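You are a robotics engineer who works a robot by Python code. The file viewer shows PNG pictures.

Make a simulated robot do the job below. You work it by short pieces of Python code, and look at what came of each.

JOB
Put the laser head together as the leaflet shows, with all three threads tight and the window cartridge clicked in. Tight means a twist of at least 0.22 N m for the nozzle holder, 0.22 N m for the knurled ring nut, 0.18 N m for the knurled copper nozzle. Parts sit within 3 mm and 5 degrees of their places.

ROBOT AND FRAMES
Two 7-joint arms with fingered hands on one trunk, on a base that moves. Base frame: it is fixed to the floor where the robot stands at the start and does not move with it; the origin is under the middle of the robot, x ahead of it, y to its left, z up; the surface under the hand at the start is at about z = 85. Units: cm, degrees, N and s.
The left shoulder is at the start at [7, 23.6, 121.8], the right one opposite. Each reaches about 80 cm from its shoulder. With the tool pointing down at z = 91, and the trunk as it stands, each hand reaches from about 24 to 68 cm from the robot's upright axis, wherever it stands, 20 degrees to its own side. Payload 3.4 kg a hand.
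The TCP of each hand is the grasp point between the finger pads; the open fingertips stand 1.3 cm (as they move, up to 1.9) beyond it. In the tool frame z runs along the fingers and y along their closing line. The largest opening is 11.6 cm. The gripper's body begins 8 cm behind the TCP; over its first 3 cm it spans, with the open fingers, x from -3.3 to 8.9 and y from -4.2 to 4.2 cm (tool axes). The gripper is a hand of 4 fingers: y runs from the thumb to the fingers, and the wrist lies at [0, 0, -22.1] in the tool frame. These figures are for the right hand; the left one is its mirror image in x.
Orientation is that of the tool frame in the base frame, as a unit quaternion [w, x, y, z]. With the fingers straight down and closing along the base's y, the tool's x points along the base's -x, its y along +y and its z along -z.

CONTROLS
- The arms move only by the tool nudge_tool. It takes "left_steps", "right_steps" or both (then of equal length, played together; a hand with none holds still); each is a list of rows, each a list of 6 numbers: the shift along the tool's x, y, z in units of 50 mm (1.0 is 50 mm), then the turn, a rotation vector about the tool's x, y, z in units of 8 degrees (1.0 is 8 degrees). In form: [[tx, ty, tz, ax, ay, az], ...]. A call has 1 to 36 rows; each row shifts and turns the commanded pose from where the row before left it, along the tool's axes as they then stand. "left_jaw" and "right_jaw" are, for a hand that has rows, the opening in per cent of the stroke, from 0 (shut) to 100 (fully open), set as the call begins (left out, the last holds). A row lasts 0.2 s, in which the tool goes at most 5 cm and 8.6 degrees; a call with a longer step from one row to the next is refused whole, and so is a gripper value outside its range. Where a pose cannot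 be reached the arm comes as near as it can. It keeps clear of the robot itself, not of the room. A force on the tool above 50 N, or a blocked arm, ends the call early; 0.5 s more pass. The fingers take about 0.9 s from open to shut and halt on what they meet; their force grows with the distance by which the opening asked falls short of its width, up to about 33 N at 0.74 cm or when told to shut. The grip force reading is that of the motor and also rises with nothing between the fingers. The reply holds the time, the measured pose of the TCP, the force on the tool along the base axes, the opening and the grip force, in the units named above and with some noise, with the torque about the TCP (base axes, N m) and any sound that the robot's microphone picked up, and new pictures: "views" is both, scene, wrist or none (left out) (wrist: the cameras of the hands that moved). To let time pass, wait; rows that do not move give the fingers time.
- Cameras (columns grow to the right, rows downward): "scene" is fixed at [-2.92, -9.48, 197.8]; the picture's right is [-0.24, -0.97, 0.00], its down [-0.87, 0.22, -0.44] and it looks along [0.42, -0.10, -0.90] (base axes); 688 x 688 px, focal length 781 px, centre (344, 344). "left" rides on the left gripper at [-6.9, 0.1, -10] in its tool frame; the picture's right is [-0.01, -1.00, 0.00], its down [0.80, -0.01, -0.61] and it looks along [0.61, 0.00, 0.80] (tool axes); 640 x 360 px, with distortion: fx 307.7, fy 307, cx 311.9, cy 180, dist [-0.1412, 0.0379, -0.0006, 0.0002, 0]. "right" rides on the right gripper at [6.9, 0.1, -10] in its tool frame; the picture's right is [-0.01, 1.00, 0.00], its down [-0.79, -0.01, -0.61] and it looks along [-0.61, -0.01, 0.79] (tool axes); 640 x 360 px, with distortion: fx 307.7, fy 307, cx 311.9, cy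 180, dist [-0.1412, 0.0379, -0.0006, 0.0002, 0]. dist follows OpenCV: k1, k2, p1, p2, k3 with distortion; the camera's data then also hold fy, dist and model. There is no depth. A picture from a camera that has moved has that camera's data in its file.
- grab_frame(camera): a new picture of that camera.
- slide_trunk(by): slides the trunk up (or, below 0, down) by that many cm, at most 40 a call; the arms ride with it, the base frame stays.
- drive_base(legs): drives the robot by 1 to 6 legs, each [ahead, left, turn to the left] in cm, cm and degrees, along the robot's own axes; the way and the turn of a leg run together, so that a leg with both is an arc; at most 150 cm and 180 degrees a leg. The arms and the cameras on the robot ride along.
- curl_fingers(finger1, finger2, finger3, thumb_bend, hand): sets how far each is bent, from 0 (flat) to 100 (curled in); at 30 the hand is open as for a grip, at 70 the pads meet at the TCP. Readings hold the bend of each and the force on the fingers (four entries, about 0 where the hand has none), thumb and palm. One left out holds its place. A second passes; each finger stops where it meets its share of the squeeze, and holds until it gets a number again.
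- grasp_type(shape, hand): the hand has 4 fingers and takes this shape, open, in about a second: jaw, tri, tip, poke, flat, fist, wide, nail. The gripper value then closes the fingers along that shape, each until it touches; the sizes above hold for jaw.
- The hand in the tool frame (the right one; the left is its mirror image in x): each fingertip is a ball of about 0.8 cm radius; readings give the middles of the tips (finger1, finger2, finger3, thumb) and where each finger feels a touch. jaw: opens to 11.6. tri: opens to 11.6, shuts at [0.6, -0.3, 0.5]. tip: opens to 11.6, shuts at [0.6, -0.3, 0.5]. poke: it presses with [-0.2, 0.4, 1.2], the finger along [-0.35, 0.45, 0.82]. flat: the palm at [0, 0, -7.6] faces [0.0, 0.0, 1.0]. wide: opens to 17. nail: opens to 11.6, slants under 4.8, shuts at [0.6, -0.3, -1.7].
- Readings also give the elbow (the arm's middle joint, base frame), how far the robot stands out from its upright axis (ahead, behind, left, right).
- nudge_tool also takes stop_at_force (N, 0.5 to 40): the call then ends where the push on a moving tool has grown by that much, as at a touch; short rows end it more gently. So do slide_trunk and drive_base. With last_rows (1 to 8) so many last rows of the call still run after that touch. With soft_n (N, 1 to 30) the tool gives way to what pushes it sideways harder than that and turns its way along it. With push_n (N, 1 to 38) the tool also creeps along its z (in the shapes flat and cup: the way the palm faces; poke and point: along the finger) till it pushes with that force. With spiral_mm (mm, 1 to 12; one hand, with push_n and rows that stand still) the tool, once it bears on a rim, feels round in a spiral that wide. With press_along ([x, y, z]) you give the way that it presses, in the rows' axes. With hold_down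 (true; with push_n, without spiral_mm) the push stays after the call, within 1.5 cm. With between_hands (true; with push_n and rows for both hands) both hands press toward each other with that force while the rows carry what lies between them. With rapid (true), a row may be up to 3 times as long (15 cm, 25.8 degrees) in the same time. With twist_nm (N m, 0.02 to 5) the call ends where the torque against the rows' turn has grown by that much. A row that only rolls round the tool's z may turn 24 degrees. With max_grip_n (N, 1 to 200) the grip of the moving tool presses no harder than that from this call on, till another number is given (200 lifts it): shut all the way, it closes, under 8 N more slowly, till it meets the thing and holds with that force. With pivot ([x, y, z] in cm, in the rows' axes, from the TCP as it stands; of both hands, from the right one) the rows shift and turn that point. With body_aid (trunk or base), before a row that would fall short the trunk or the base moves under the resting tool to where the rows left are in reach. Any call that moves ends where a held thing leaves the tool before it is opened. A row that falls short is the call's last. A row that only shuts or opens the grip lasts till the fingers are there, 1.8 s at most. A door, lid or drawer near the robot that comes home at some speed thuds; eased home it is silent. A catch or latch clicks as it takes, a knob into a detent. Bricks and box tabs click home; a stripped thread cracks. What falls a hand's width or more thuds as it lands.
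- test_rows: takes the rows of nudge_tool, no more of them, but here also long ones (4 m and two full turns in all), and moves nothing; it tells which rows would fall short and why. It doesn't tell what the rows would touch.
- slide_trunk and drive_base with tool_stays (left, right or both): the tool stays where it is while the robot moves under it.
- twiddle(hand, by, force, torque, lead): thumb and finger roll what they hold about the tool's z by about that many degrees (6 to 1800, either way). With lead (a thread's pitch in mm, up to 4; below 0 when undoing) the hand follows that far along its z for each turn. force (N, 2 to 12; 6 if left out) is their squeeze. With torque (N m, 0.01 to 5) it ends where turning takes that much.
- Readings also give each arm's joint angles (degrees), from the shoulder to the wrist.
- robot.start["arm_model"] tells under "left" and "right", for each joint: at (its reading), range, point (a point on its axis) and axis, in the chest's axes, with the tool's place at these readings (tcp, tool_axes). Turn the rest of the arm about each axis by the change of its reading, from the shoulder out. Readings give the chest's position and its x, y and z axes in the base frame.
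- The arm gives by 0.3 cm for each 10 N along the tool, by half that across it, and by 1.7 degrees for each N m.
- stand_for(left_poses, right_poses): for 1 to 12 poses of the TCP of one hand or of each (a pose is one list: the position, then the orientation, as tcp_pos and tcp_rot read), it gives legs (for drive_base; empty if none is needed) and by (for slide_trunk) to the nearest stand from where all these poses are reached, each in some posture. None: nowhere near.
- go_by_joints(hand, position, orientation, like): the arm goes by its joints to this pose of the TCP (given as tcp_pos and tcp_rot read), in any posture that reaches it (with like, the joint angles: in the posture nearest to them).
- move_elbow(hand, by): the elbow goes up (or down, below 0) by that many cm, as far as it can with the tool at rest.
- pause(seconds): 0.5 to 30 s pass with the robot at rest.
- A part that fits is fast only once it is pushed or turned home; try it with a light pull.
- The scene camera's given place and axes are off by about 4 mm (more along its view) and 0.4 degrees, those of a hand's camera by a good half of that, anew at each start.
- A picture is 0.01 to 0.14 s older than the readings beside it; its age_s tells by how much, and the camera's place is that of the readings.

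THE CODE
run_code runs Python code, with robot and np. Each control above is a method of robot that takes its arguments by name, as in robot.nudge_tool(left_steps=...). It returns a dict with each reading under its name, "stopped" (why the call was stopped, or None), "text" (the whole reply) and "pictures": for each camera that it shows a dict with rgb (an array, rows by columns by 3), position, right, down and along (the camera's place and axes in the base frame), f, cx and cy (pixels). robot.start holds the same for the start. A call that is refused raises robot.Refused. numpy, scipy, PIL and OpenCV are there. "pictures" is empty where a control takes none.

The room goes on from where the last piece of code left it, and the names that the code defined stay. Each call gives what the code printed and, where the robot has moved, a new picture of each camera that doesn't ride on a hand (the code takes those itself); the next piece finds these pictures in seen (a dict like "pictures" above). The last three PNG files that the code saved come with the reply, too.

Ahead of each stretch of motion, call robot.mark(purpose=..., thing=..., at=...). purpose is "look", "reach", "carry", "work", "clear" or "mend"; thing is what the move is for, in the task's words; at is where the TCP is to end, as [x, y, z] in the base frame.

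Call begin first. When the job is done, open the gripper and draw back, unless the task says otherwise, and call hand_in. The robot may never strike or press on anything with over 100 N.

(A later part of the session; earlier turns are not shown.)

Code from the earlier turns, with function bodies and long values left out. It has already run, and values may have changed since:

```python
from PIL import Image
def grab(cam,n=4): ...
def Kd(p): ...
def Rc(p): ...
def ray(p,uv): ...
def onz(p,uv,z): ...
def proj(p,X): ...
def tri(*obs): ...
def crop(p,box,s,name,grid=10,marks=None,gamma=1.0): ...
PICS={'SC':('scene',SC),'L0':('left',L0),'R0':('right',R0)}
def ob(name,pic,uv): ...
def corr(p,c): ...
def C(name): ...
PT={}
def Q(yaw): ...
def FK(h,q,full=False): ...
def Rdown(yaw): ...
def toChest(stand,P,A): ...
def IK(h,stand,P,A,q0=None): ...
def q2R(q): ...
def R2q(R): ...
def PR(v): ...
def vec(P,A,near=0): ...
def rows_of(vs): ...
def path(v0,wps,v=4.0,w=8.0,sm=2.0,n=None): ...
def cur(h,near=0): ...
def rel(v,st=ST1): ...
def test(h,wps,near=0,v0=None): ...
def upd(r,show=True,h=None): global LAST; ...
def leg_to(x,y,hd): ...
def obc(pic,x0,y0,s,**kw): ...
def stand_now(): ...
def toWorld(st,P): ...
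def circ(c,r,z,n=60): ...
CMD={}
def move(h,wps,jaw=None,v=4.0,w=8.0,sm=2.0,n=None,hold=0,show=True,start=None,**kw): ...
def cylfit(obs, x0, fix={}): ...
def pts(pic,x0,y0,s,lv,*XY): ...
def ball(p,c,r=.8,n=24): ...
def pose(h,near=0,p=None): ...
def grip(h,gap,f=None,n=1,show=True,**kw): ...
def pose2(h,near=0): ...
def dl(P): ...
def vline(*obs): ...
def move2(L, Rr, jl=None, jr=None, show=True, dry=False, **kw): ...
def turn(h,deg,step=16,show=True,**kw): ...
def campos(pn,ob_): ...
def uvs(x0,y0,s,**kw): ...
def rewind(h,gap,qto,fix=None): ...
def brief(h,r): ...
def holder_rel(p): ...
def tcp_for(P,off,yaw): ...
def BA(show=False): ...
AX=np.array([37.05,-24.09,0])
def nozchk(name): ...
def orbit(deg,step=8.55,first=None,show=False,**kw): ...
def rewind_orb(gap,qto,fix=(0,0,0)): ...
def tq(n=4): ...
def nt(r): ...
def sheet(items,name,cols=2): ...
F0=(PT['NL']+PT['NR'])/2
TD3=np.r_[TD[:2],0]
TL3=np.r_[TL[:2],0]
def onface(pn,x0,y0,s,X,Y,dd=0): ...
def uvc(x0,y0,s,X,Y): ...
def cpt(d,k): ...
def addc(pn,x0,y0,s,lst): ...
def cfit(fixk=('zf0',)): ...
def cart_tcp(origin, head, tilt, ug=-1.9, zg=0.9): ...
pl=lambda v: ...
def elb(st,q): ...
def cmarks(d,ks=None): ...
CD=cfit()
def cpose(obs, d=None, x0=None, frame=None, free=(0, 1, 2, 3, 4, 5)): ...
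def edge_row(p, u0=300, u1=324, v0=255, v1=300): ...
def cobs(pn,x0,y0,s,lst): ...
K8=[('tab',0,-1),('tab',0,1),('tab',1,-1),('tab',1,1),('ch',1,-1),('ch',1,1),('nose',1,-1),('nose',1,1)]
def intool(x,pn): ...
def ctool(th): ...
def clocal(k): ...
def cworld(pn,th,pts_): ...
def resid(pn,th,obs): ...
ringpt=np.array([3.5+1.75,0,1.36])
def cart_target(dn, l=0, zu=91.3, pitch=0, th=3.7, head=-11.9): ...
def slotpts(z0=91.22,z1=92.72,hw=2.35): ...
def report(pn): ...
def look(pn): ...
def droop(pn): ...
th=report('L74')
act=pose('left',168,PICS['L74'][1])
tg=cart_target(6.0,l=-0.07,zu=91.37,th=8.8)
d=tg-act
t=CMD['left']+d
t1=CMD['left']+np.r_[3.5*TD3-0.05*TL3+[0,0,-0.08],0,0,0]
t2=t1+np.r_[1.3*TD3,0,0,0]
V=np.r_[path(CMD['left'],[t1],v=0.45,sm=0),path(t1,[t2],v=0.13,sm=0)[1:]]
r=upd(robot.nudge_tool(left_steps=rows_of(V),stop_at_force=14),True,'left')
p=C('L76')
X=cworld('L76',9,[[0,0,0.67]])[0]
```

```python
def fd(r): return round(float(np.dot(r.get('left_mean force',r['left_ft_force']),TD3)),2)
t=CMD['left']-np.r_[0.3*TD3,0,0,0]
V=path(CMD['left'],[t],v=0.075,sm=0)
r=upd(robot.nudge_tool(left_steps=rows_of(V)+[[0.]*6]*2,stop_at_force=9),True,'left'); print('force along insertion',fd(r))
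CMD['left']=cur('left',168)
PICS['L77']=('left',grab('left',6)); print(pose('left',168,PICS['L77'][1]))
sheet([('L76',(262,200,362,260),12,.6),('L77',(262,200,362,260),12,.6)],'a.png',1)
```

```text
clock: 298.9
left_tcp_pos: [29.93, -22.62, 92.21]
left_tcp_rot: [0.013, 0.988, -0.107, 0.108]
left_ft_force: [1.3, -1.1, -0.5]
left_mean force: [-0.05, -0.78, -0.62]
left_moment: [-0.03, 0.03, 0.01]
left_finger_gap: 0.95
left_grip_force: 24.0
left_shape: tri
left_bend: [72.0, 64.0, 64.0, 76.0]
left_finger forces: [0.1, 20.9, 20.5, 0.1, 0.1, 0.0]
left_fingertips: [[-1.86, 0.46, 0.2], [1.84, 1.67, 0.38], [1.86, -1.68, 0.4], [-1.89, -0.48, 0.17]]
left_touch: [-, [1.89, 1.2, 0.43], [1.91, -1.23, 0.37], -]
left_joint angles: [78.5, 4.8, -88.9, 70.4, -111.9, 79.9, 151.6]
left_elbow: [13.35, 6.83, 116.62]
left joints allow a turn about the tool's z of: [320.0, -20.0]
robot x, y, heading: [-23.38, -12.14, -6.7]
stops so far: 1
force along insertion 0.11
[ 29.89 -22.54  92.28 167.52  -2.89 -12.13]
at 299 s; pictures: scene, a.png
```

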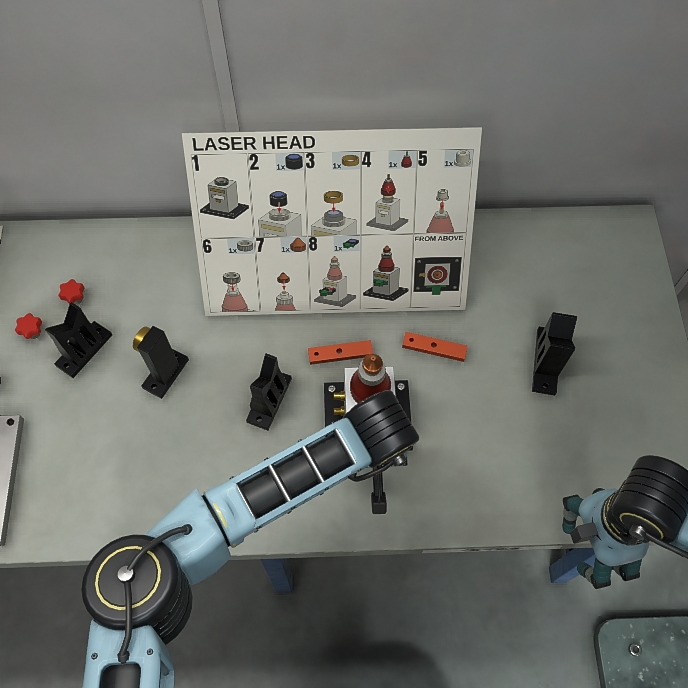

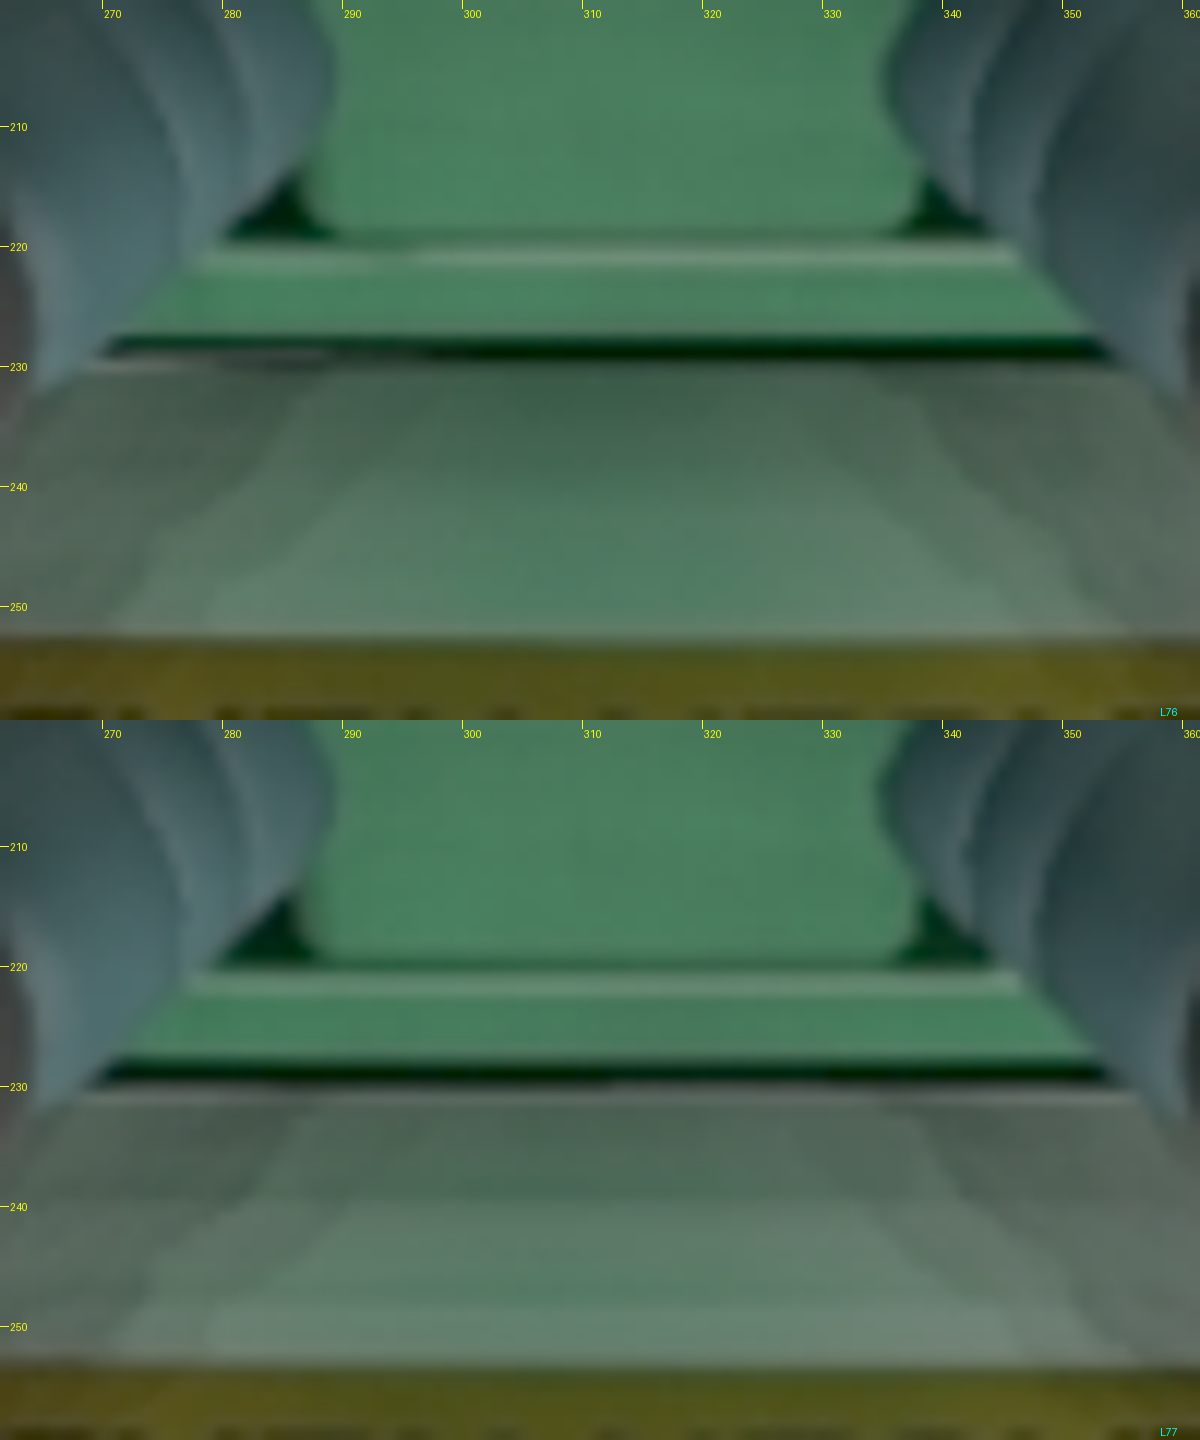

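```python
t=CMD['left']-np.r_[0.24*TD3,0,0,0]
V=path(CMD['left'],[t],v=0.06,sm=0)
r=upd(robot.nudge_tool(left_steps=rows_of(V)+[[0.]*6]*2,stop_at_force=3.5),True,'left'); print('force along insertion',fd(r))
CMD['left']=cur('left',168)
PICS['L78']=('left',grab('left',6)); print(pose('left',168,PICS['L78'][1]))
sheet([('L77',(262,200,362,260),12,.6),('L78',(262,200,362,260),12,.6)],'a.png',1)
```

```text
clock: 303.3
left_tcp_pos: [29.95, -22.56, 92.37]
left_tcp_rot: [0.013, 0.988, -0.107, 0.108]
left_ft_force: [3.0, -1.9, -1.1]
left_mean force: [7.13, -2.86, -0.69]
left_moment: [-0.02, -0.02, -0.04]
left_finger_gap: 0.95
left_grip_force: 24.3
left_shape: tri
left_bend: [72.0, 64.0, 64.0, 76.0]
left_finger forces: [0.0, 21.1, 20.2, 0.1, 0.1, 0.0]
left_fingertips: [[-1.86, 0.46, 0.2], [1.84, 1.67, 0.38], [1.86, -1.68, 0.4], [-1.89, -0.48, 0.17]]
left_touch: [-, [1.86, 1.15, 0.43], [1.93, -1.18, 0.39], -]
left_joint angles: [78.4, 5.0, -88.9, 70.7, -111.9, 79.9, 151.7]
left_elbow: [13.35, 6.83, 116.62]
left joints allow a turn about the tool's z of: [320.0, -20.0]
robot x, y, heading: [-23.39, -12.14, -6.7]
stops so far: 1
stopped in row 7 (left hand): the force on the tool changed by as much as was asked; the commanded pose now lies on the row's line, as far along as the tool got
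force along insertion 7.57
[ 29.91 -22.52  92.26 167.46  -2.95 -12.11]
at 304 s; pictures: scene, a.png
```

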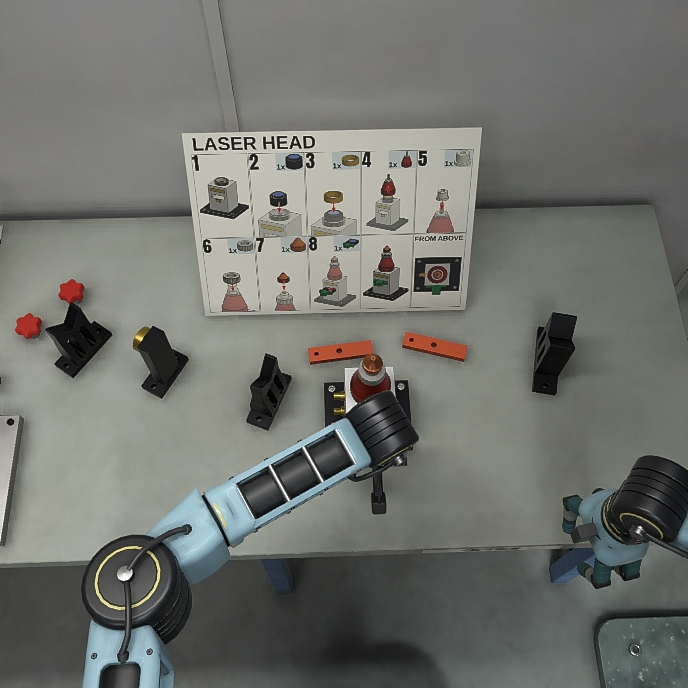

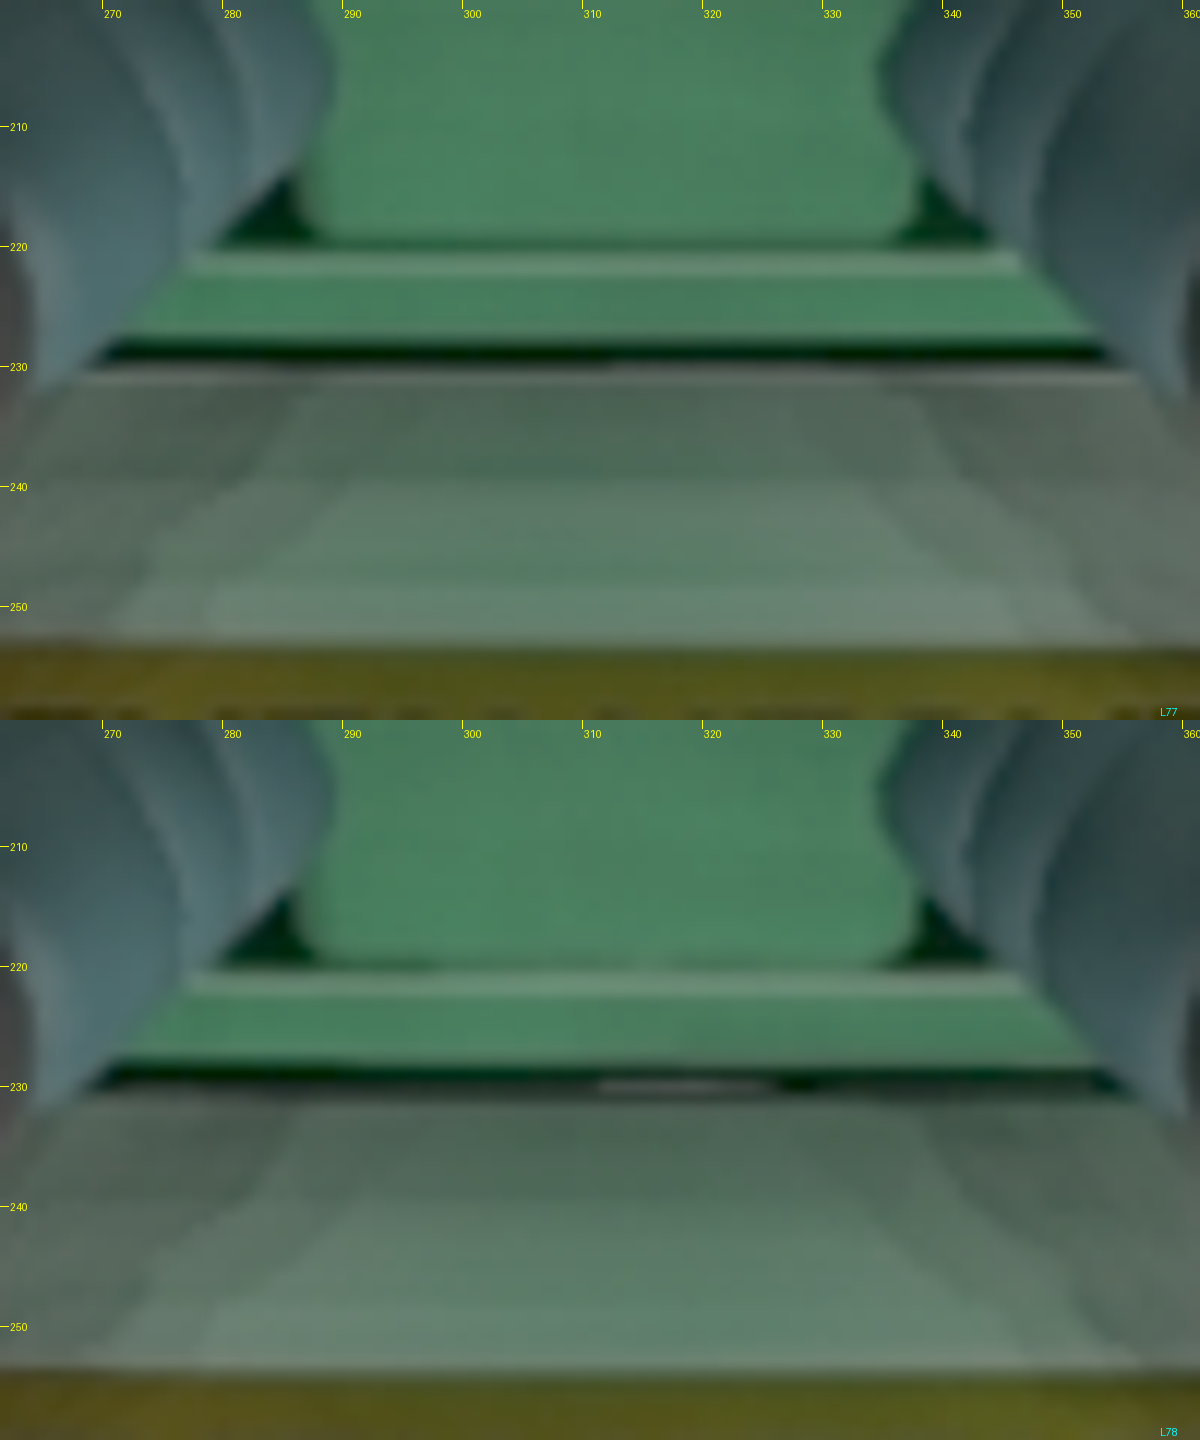

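```python
c0=CMD['left'].copy()
w1=c0+np.r_[-4*TD3+[0,0,0.6],0,0,0]; w2=np.array([15.5,-12,100,150,-4,-8])
print(test('left',[w1,w2],v0=c0))
robot.mark(purpose='clear',thing='window cartridge',at=[15.5,-12,100])
V=path(c0,[w1,w2],v=[1.5,3],w=6,sm=2.5)
r=upd(robot.nudge_tool(left_steps=[[0.]*6]*2+rows_of(V),left_jaw=5.5/11.6*100),True); CMD['left']=V[-1].copy()
PICS['L79']=('left',grab('left',6)); PICS['S79']=('scene',grab('scene',8)); PICS['R79']=('right',grab('right',4))
Image.fromarray(PICS['L79'][1]['rgb'][::-1,::-1]).resize((1280,720),Image.BICUBIC).save('a.png')
crop(C('S79'),(310,335,430,465),10,'b.png',gamma=.8)
S=Image.new('RGB',(1376,688)); S.paste(Image.fromarray(PICS['SC'][1]['rgb']),(0,0)); S.paste(Image.fromarray(PICS['S79'][1]['rgb']),(688,0)); S.save('c.png')
```

```text
every row is in reach
left fingertips at the last pose, as now bent (base frame): [[13.5, -11.4, 99.4], [16.2, -14.3, 99.8], [17.9, -11.3, 99.8], [14.0, -10.5, 99.4]]
clock: 309.6
left_tcp_pos: [15.48, -11.73, 99.86]
left_tcp_rot: [0.016, 0.963, -0.259, 0.077]
left_ft_force: [0.3, 0.2, -0.6]
left_moment: [-0.04, 0.02, -0.02]
left_finger_gap: 5.48
left_grip_force: 0.0
left_shape: tri
left_bend: [51.0, 51.0, 51.0, 51.0]
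left_finger forces: [0.1, 0.0, 0.0, 0.0, 0.0, 0.1]
left_fingertips: [[-1.94, 3.55, 0.47], [1.83, 3.66, 0.58], [1.78, -3.58, 0.45], [-1.9, -3.68, 0.55]]
left_joint angles: [82.5, 33.4, -83.5, 122.6, -102.5, 91.9, 154.7]
left_elbow: [12.22, 20.46, 119.17]
right_tcp_pos: [9.63, -45.7, 96.84]
right_tcp_rot: [0.002, -0.703, 0.711, 0.001]
right_ft_force: [0.4, 0.0, 0.3]
right_moment: [-0.06, 0.02, 0.0]
right_finger_gap: 3.58
right_grip_force: 0.0
right_shape: jaw
right_bend: [58.0, 57.0, 57.0, 57.0]
right_finger forces: [0.0, 0.0, 0.1, 0.0, 0.0, 0.0]
right_fingertips: [[1.88, 2.58, 0.51], [-1.92, 2.72, 0.5], [-1.89, -2.52, 0.56], [1.91, -2.6, 0.4]]
right_joint angles: [74.6, 80.8, -79.8, 129.3, -95.1, 87.5, 42.2]
right_elbow: [-15.23, -63.28, 120.73]
left joints allow a turn about the tool's z of: [320.0, -20.0]
trunk travel left (down, up): [-72.7, 21.3]
robot x, y, heading: [-23.39, -12.14, -6.7]
stands out: [43.0, 26.3, 42.3, 56.9]
chest position: [-23.09, -12.22, 122.12]
chest axes: [[0.9929, -0.119, -0.0023], [0.119, 0.9929, 0.0008], [0.0021, -0.0011, 1.0]]
stops so far: 1
at 310 s; pictures: scene, a.png, b.png, c.png
```

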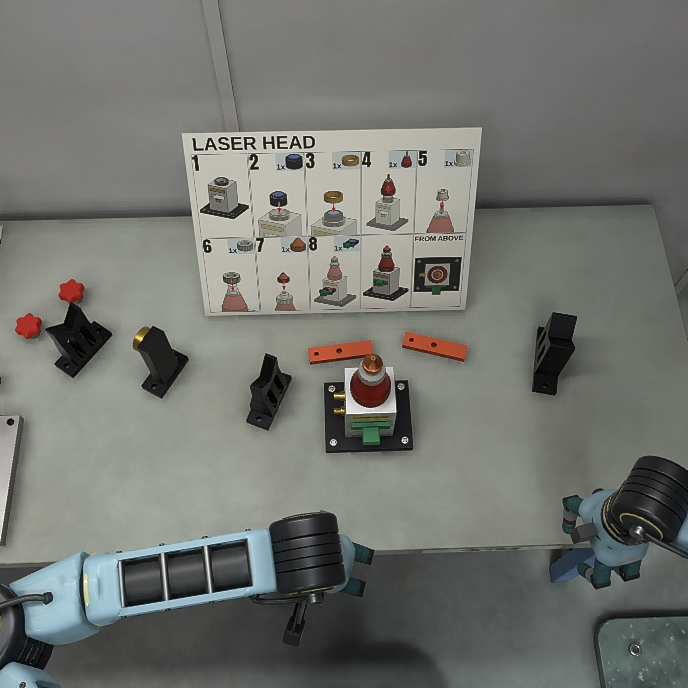

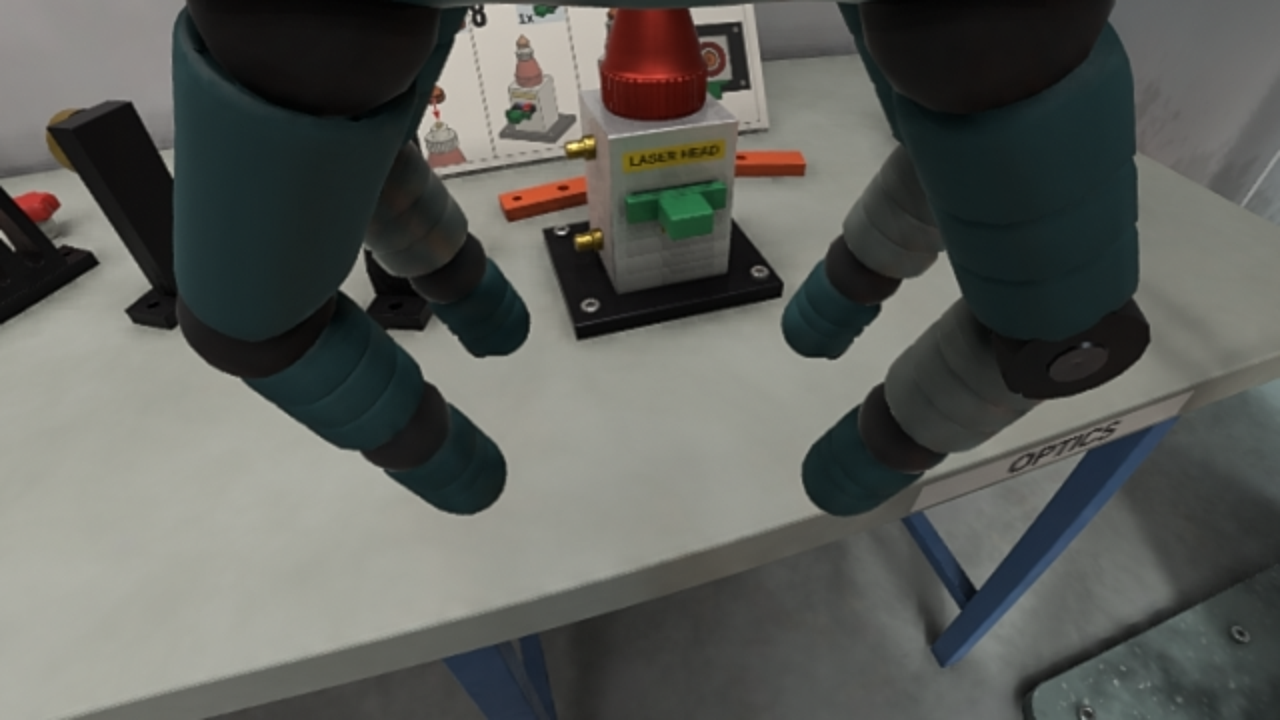

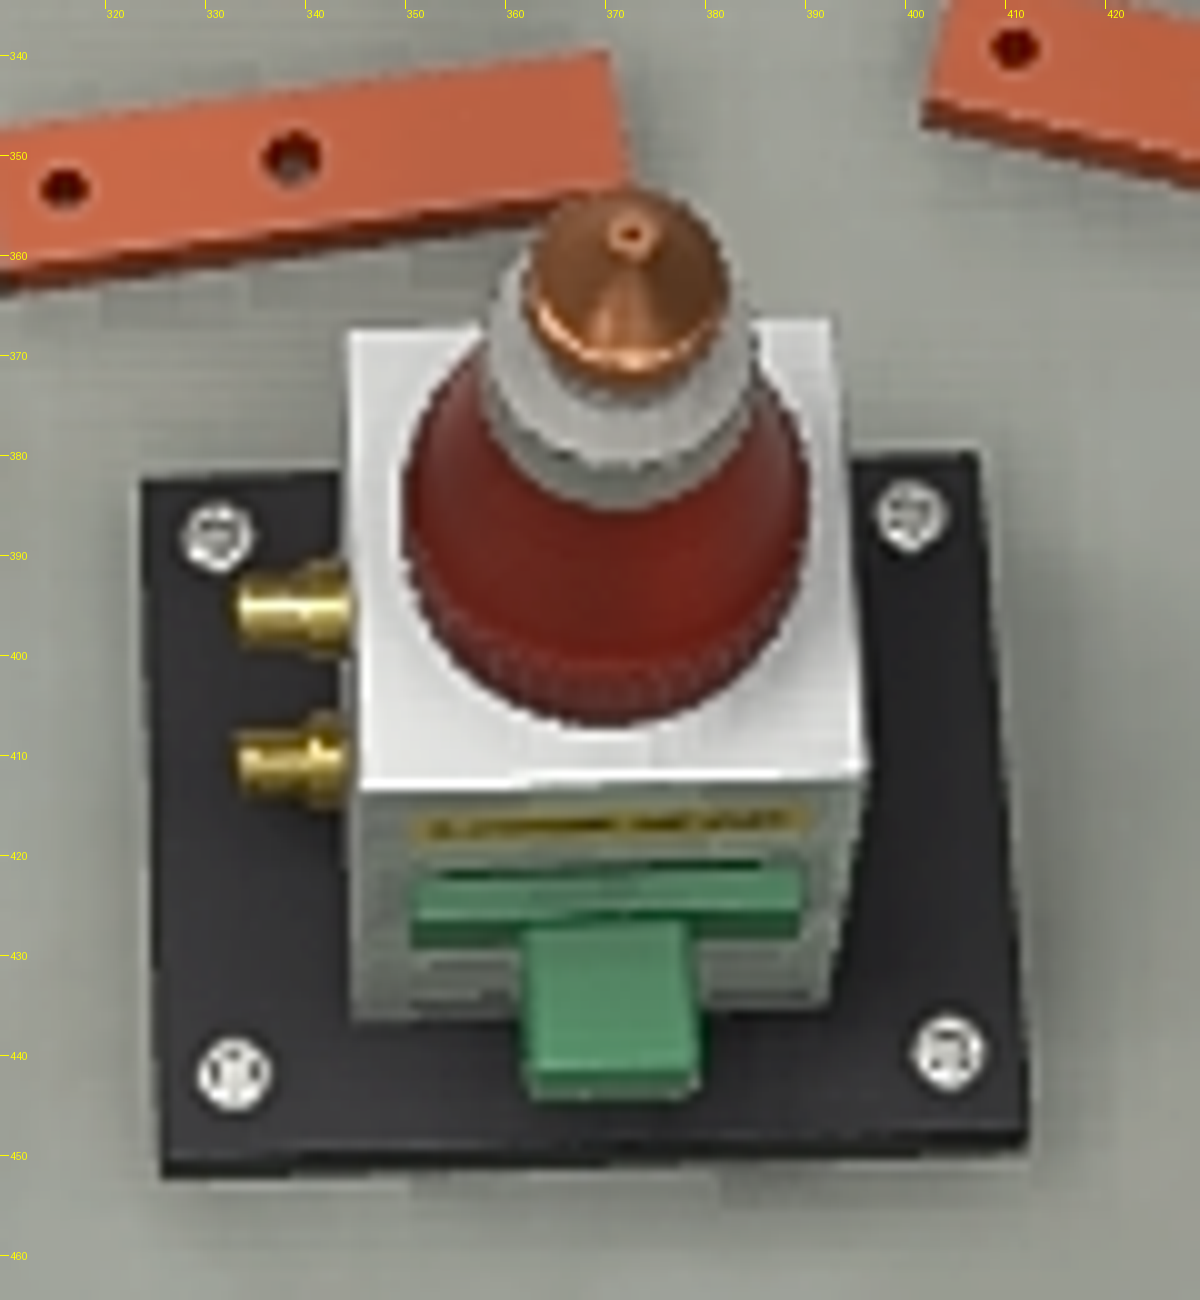

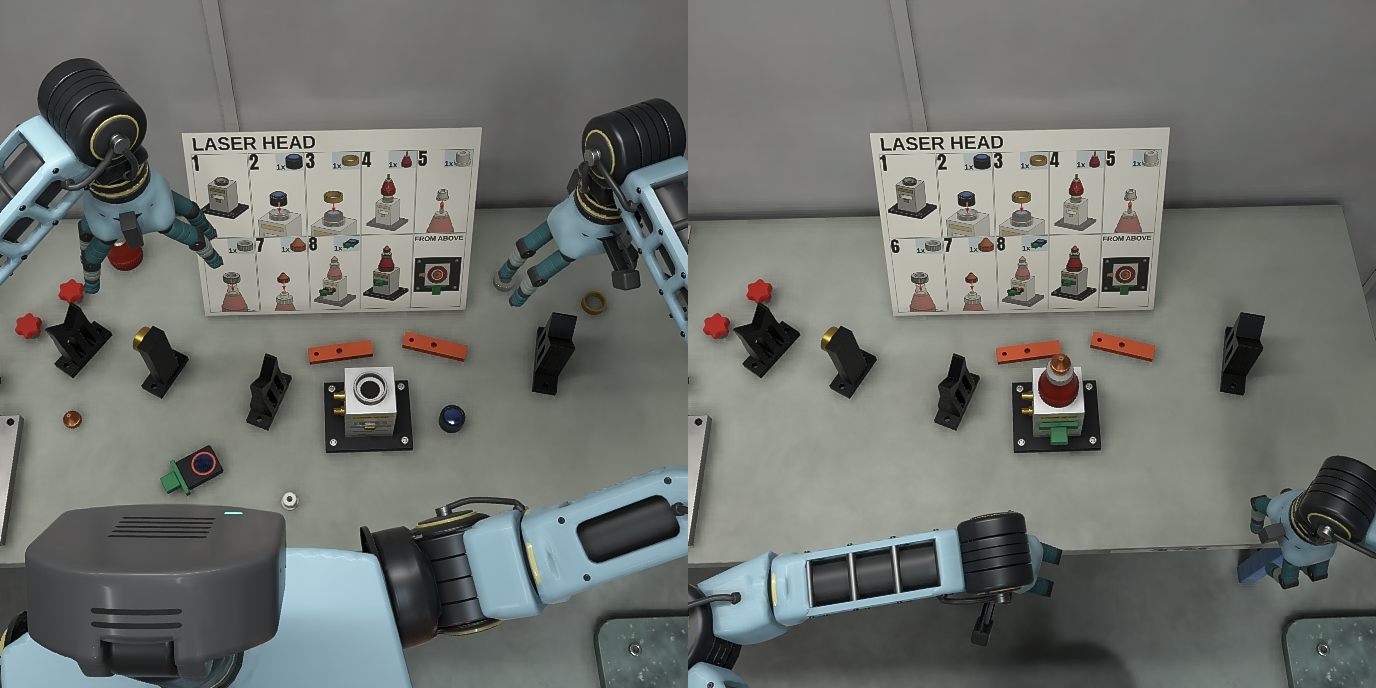

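```python
dd=dict(CD); dd.update(x=F0[0],y=F0[1],a=-11.9)
mk=np.array([cpt(dd,(a,l,s))+[0,0,91.3-85.05] for a in('tab','fo','fi') for l in(0,1) for s in(-1,1)])
p=C('L79'); crop(p,(255,225,360,357),9,'a.png',marks=np.r_[proj(p,mk),proj(p,[PT['NL'],PT['NR']]),proj(p,circ(AX,2.8,96.2,36))],gamma=.7)
p=C('S79'); crop(p,(340,345,400,455),12,'b.png',marks=np.r_[proj(p,mk),proj(p,[[AX[0],AX[1],106.3]]),proj(p,circ(AX,1.31,104.8,24)),proj(p,[PT['NL'],PT['NR']])],gamma=.7)
```

```text
at 310 s; pictures: a.png, b.png
```

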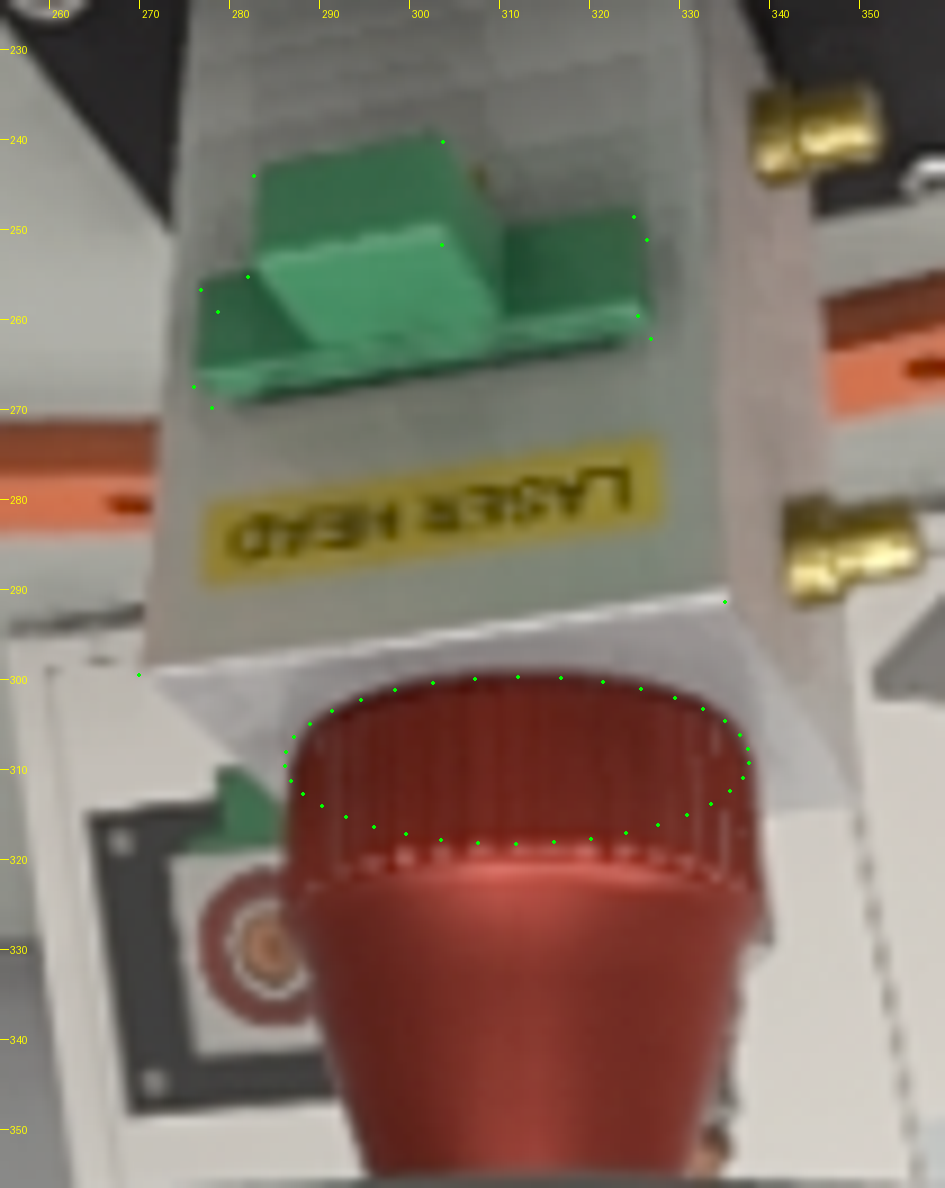

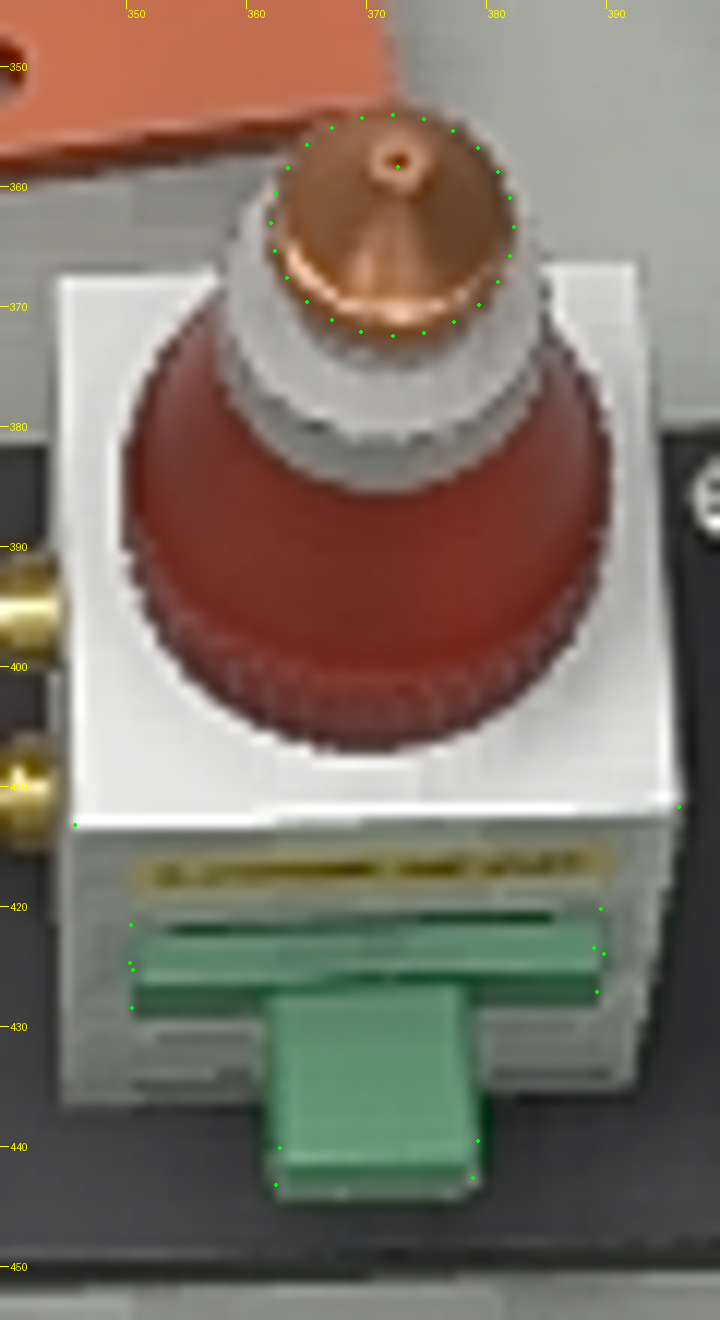

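Request:
hand_in()

```text
Handed in.
```

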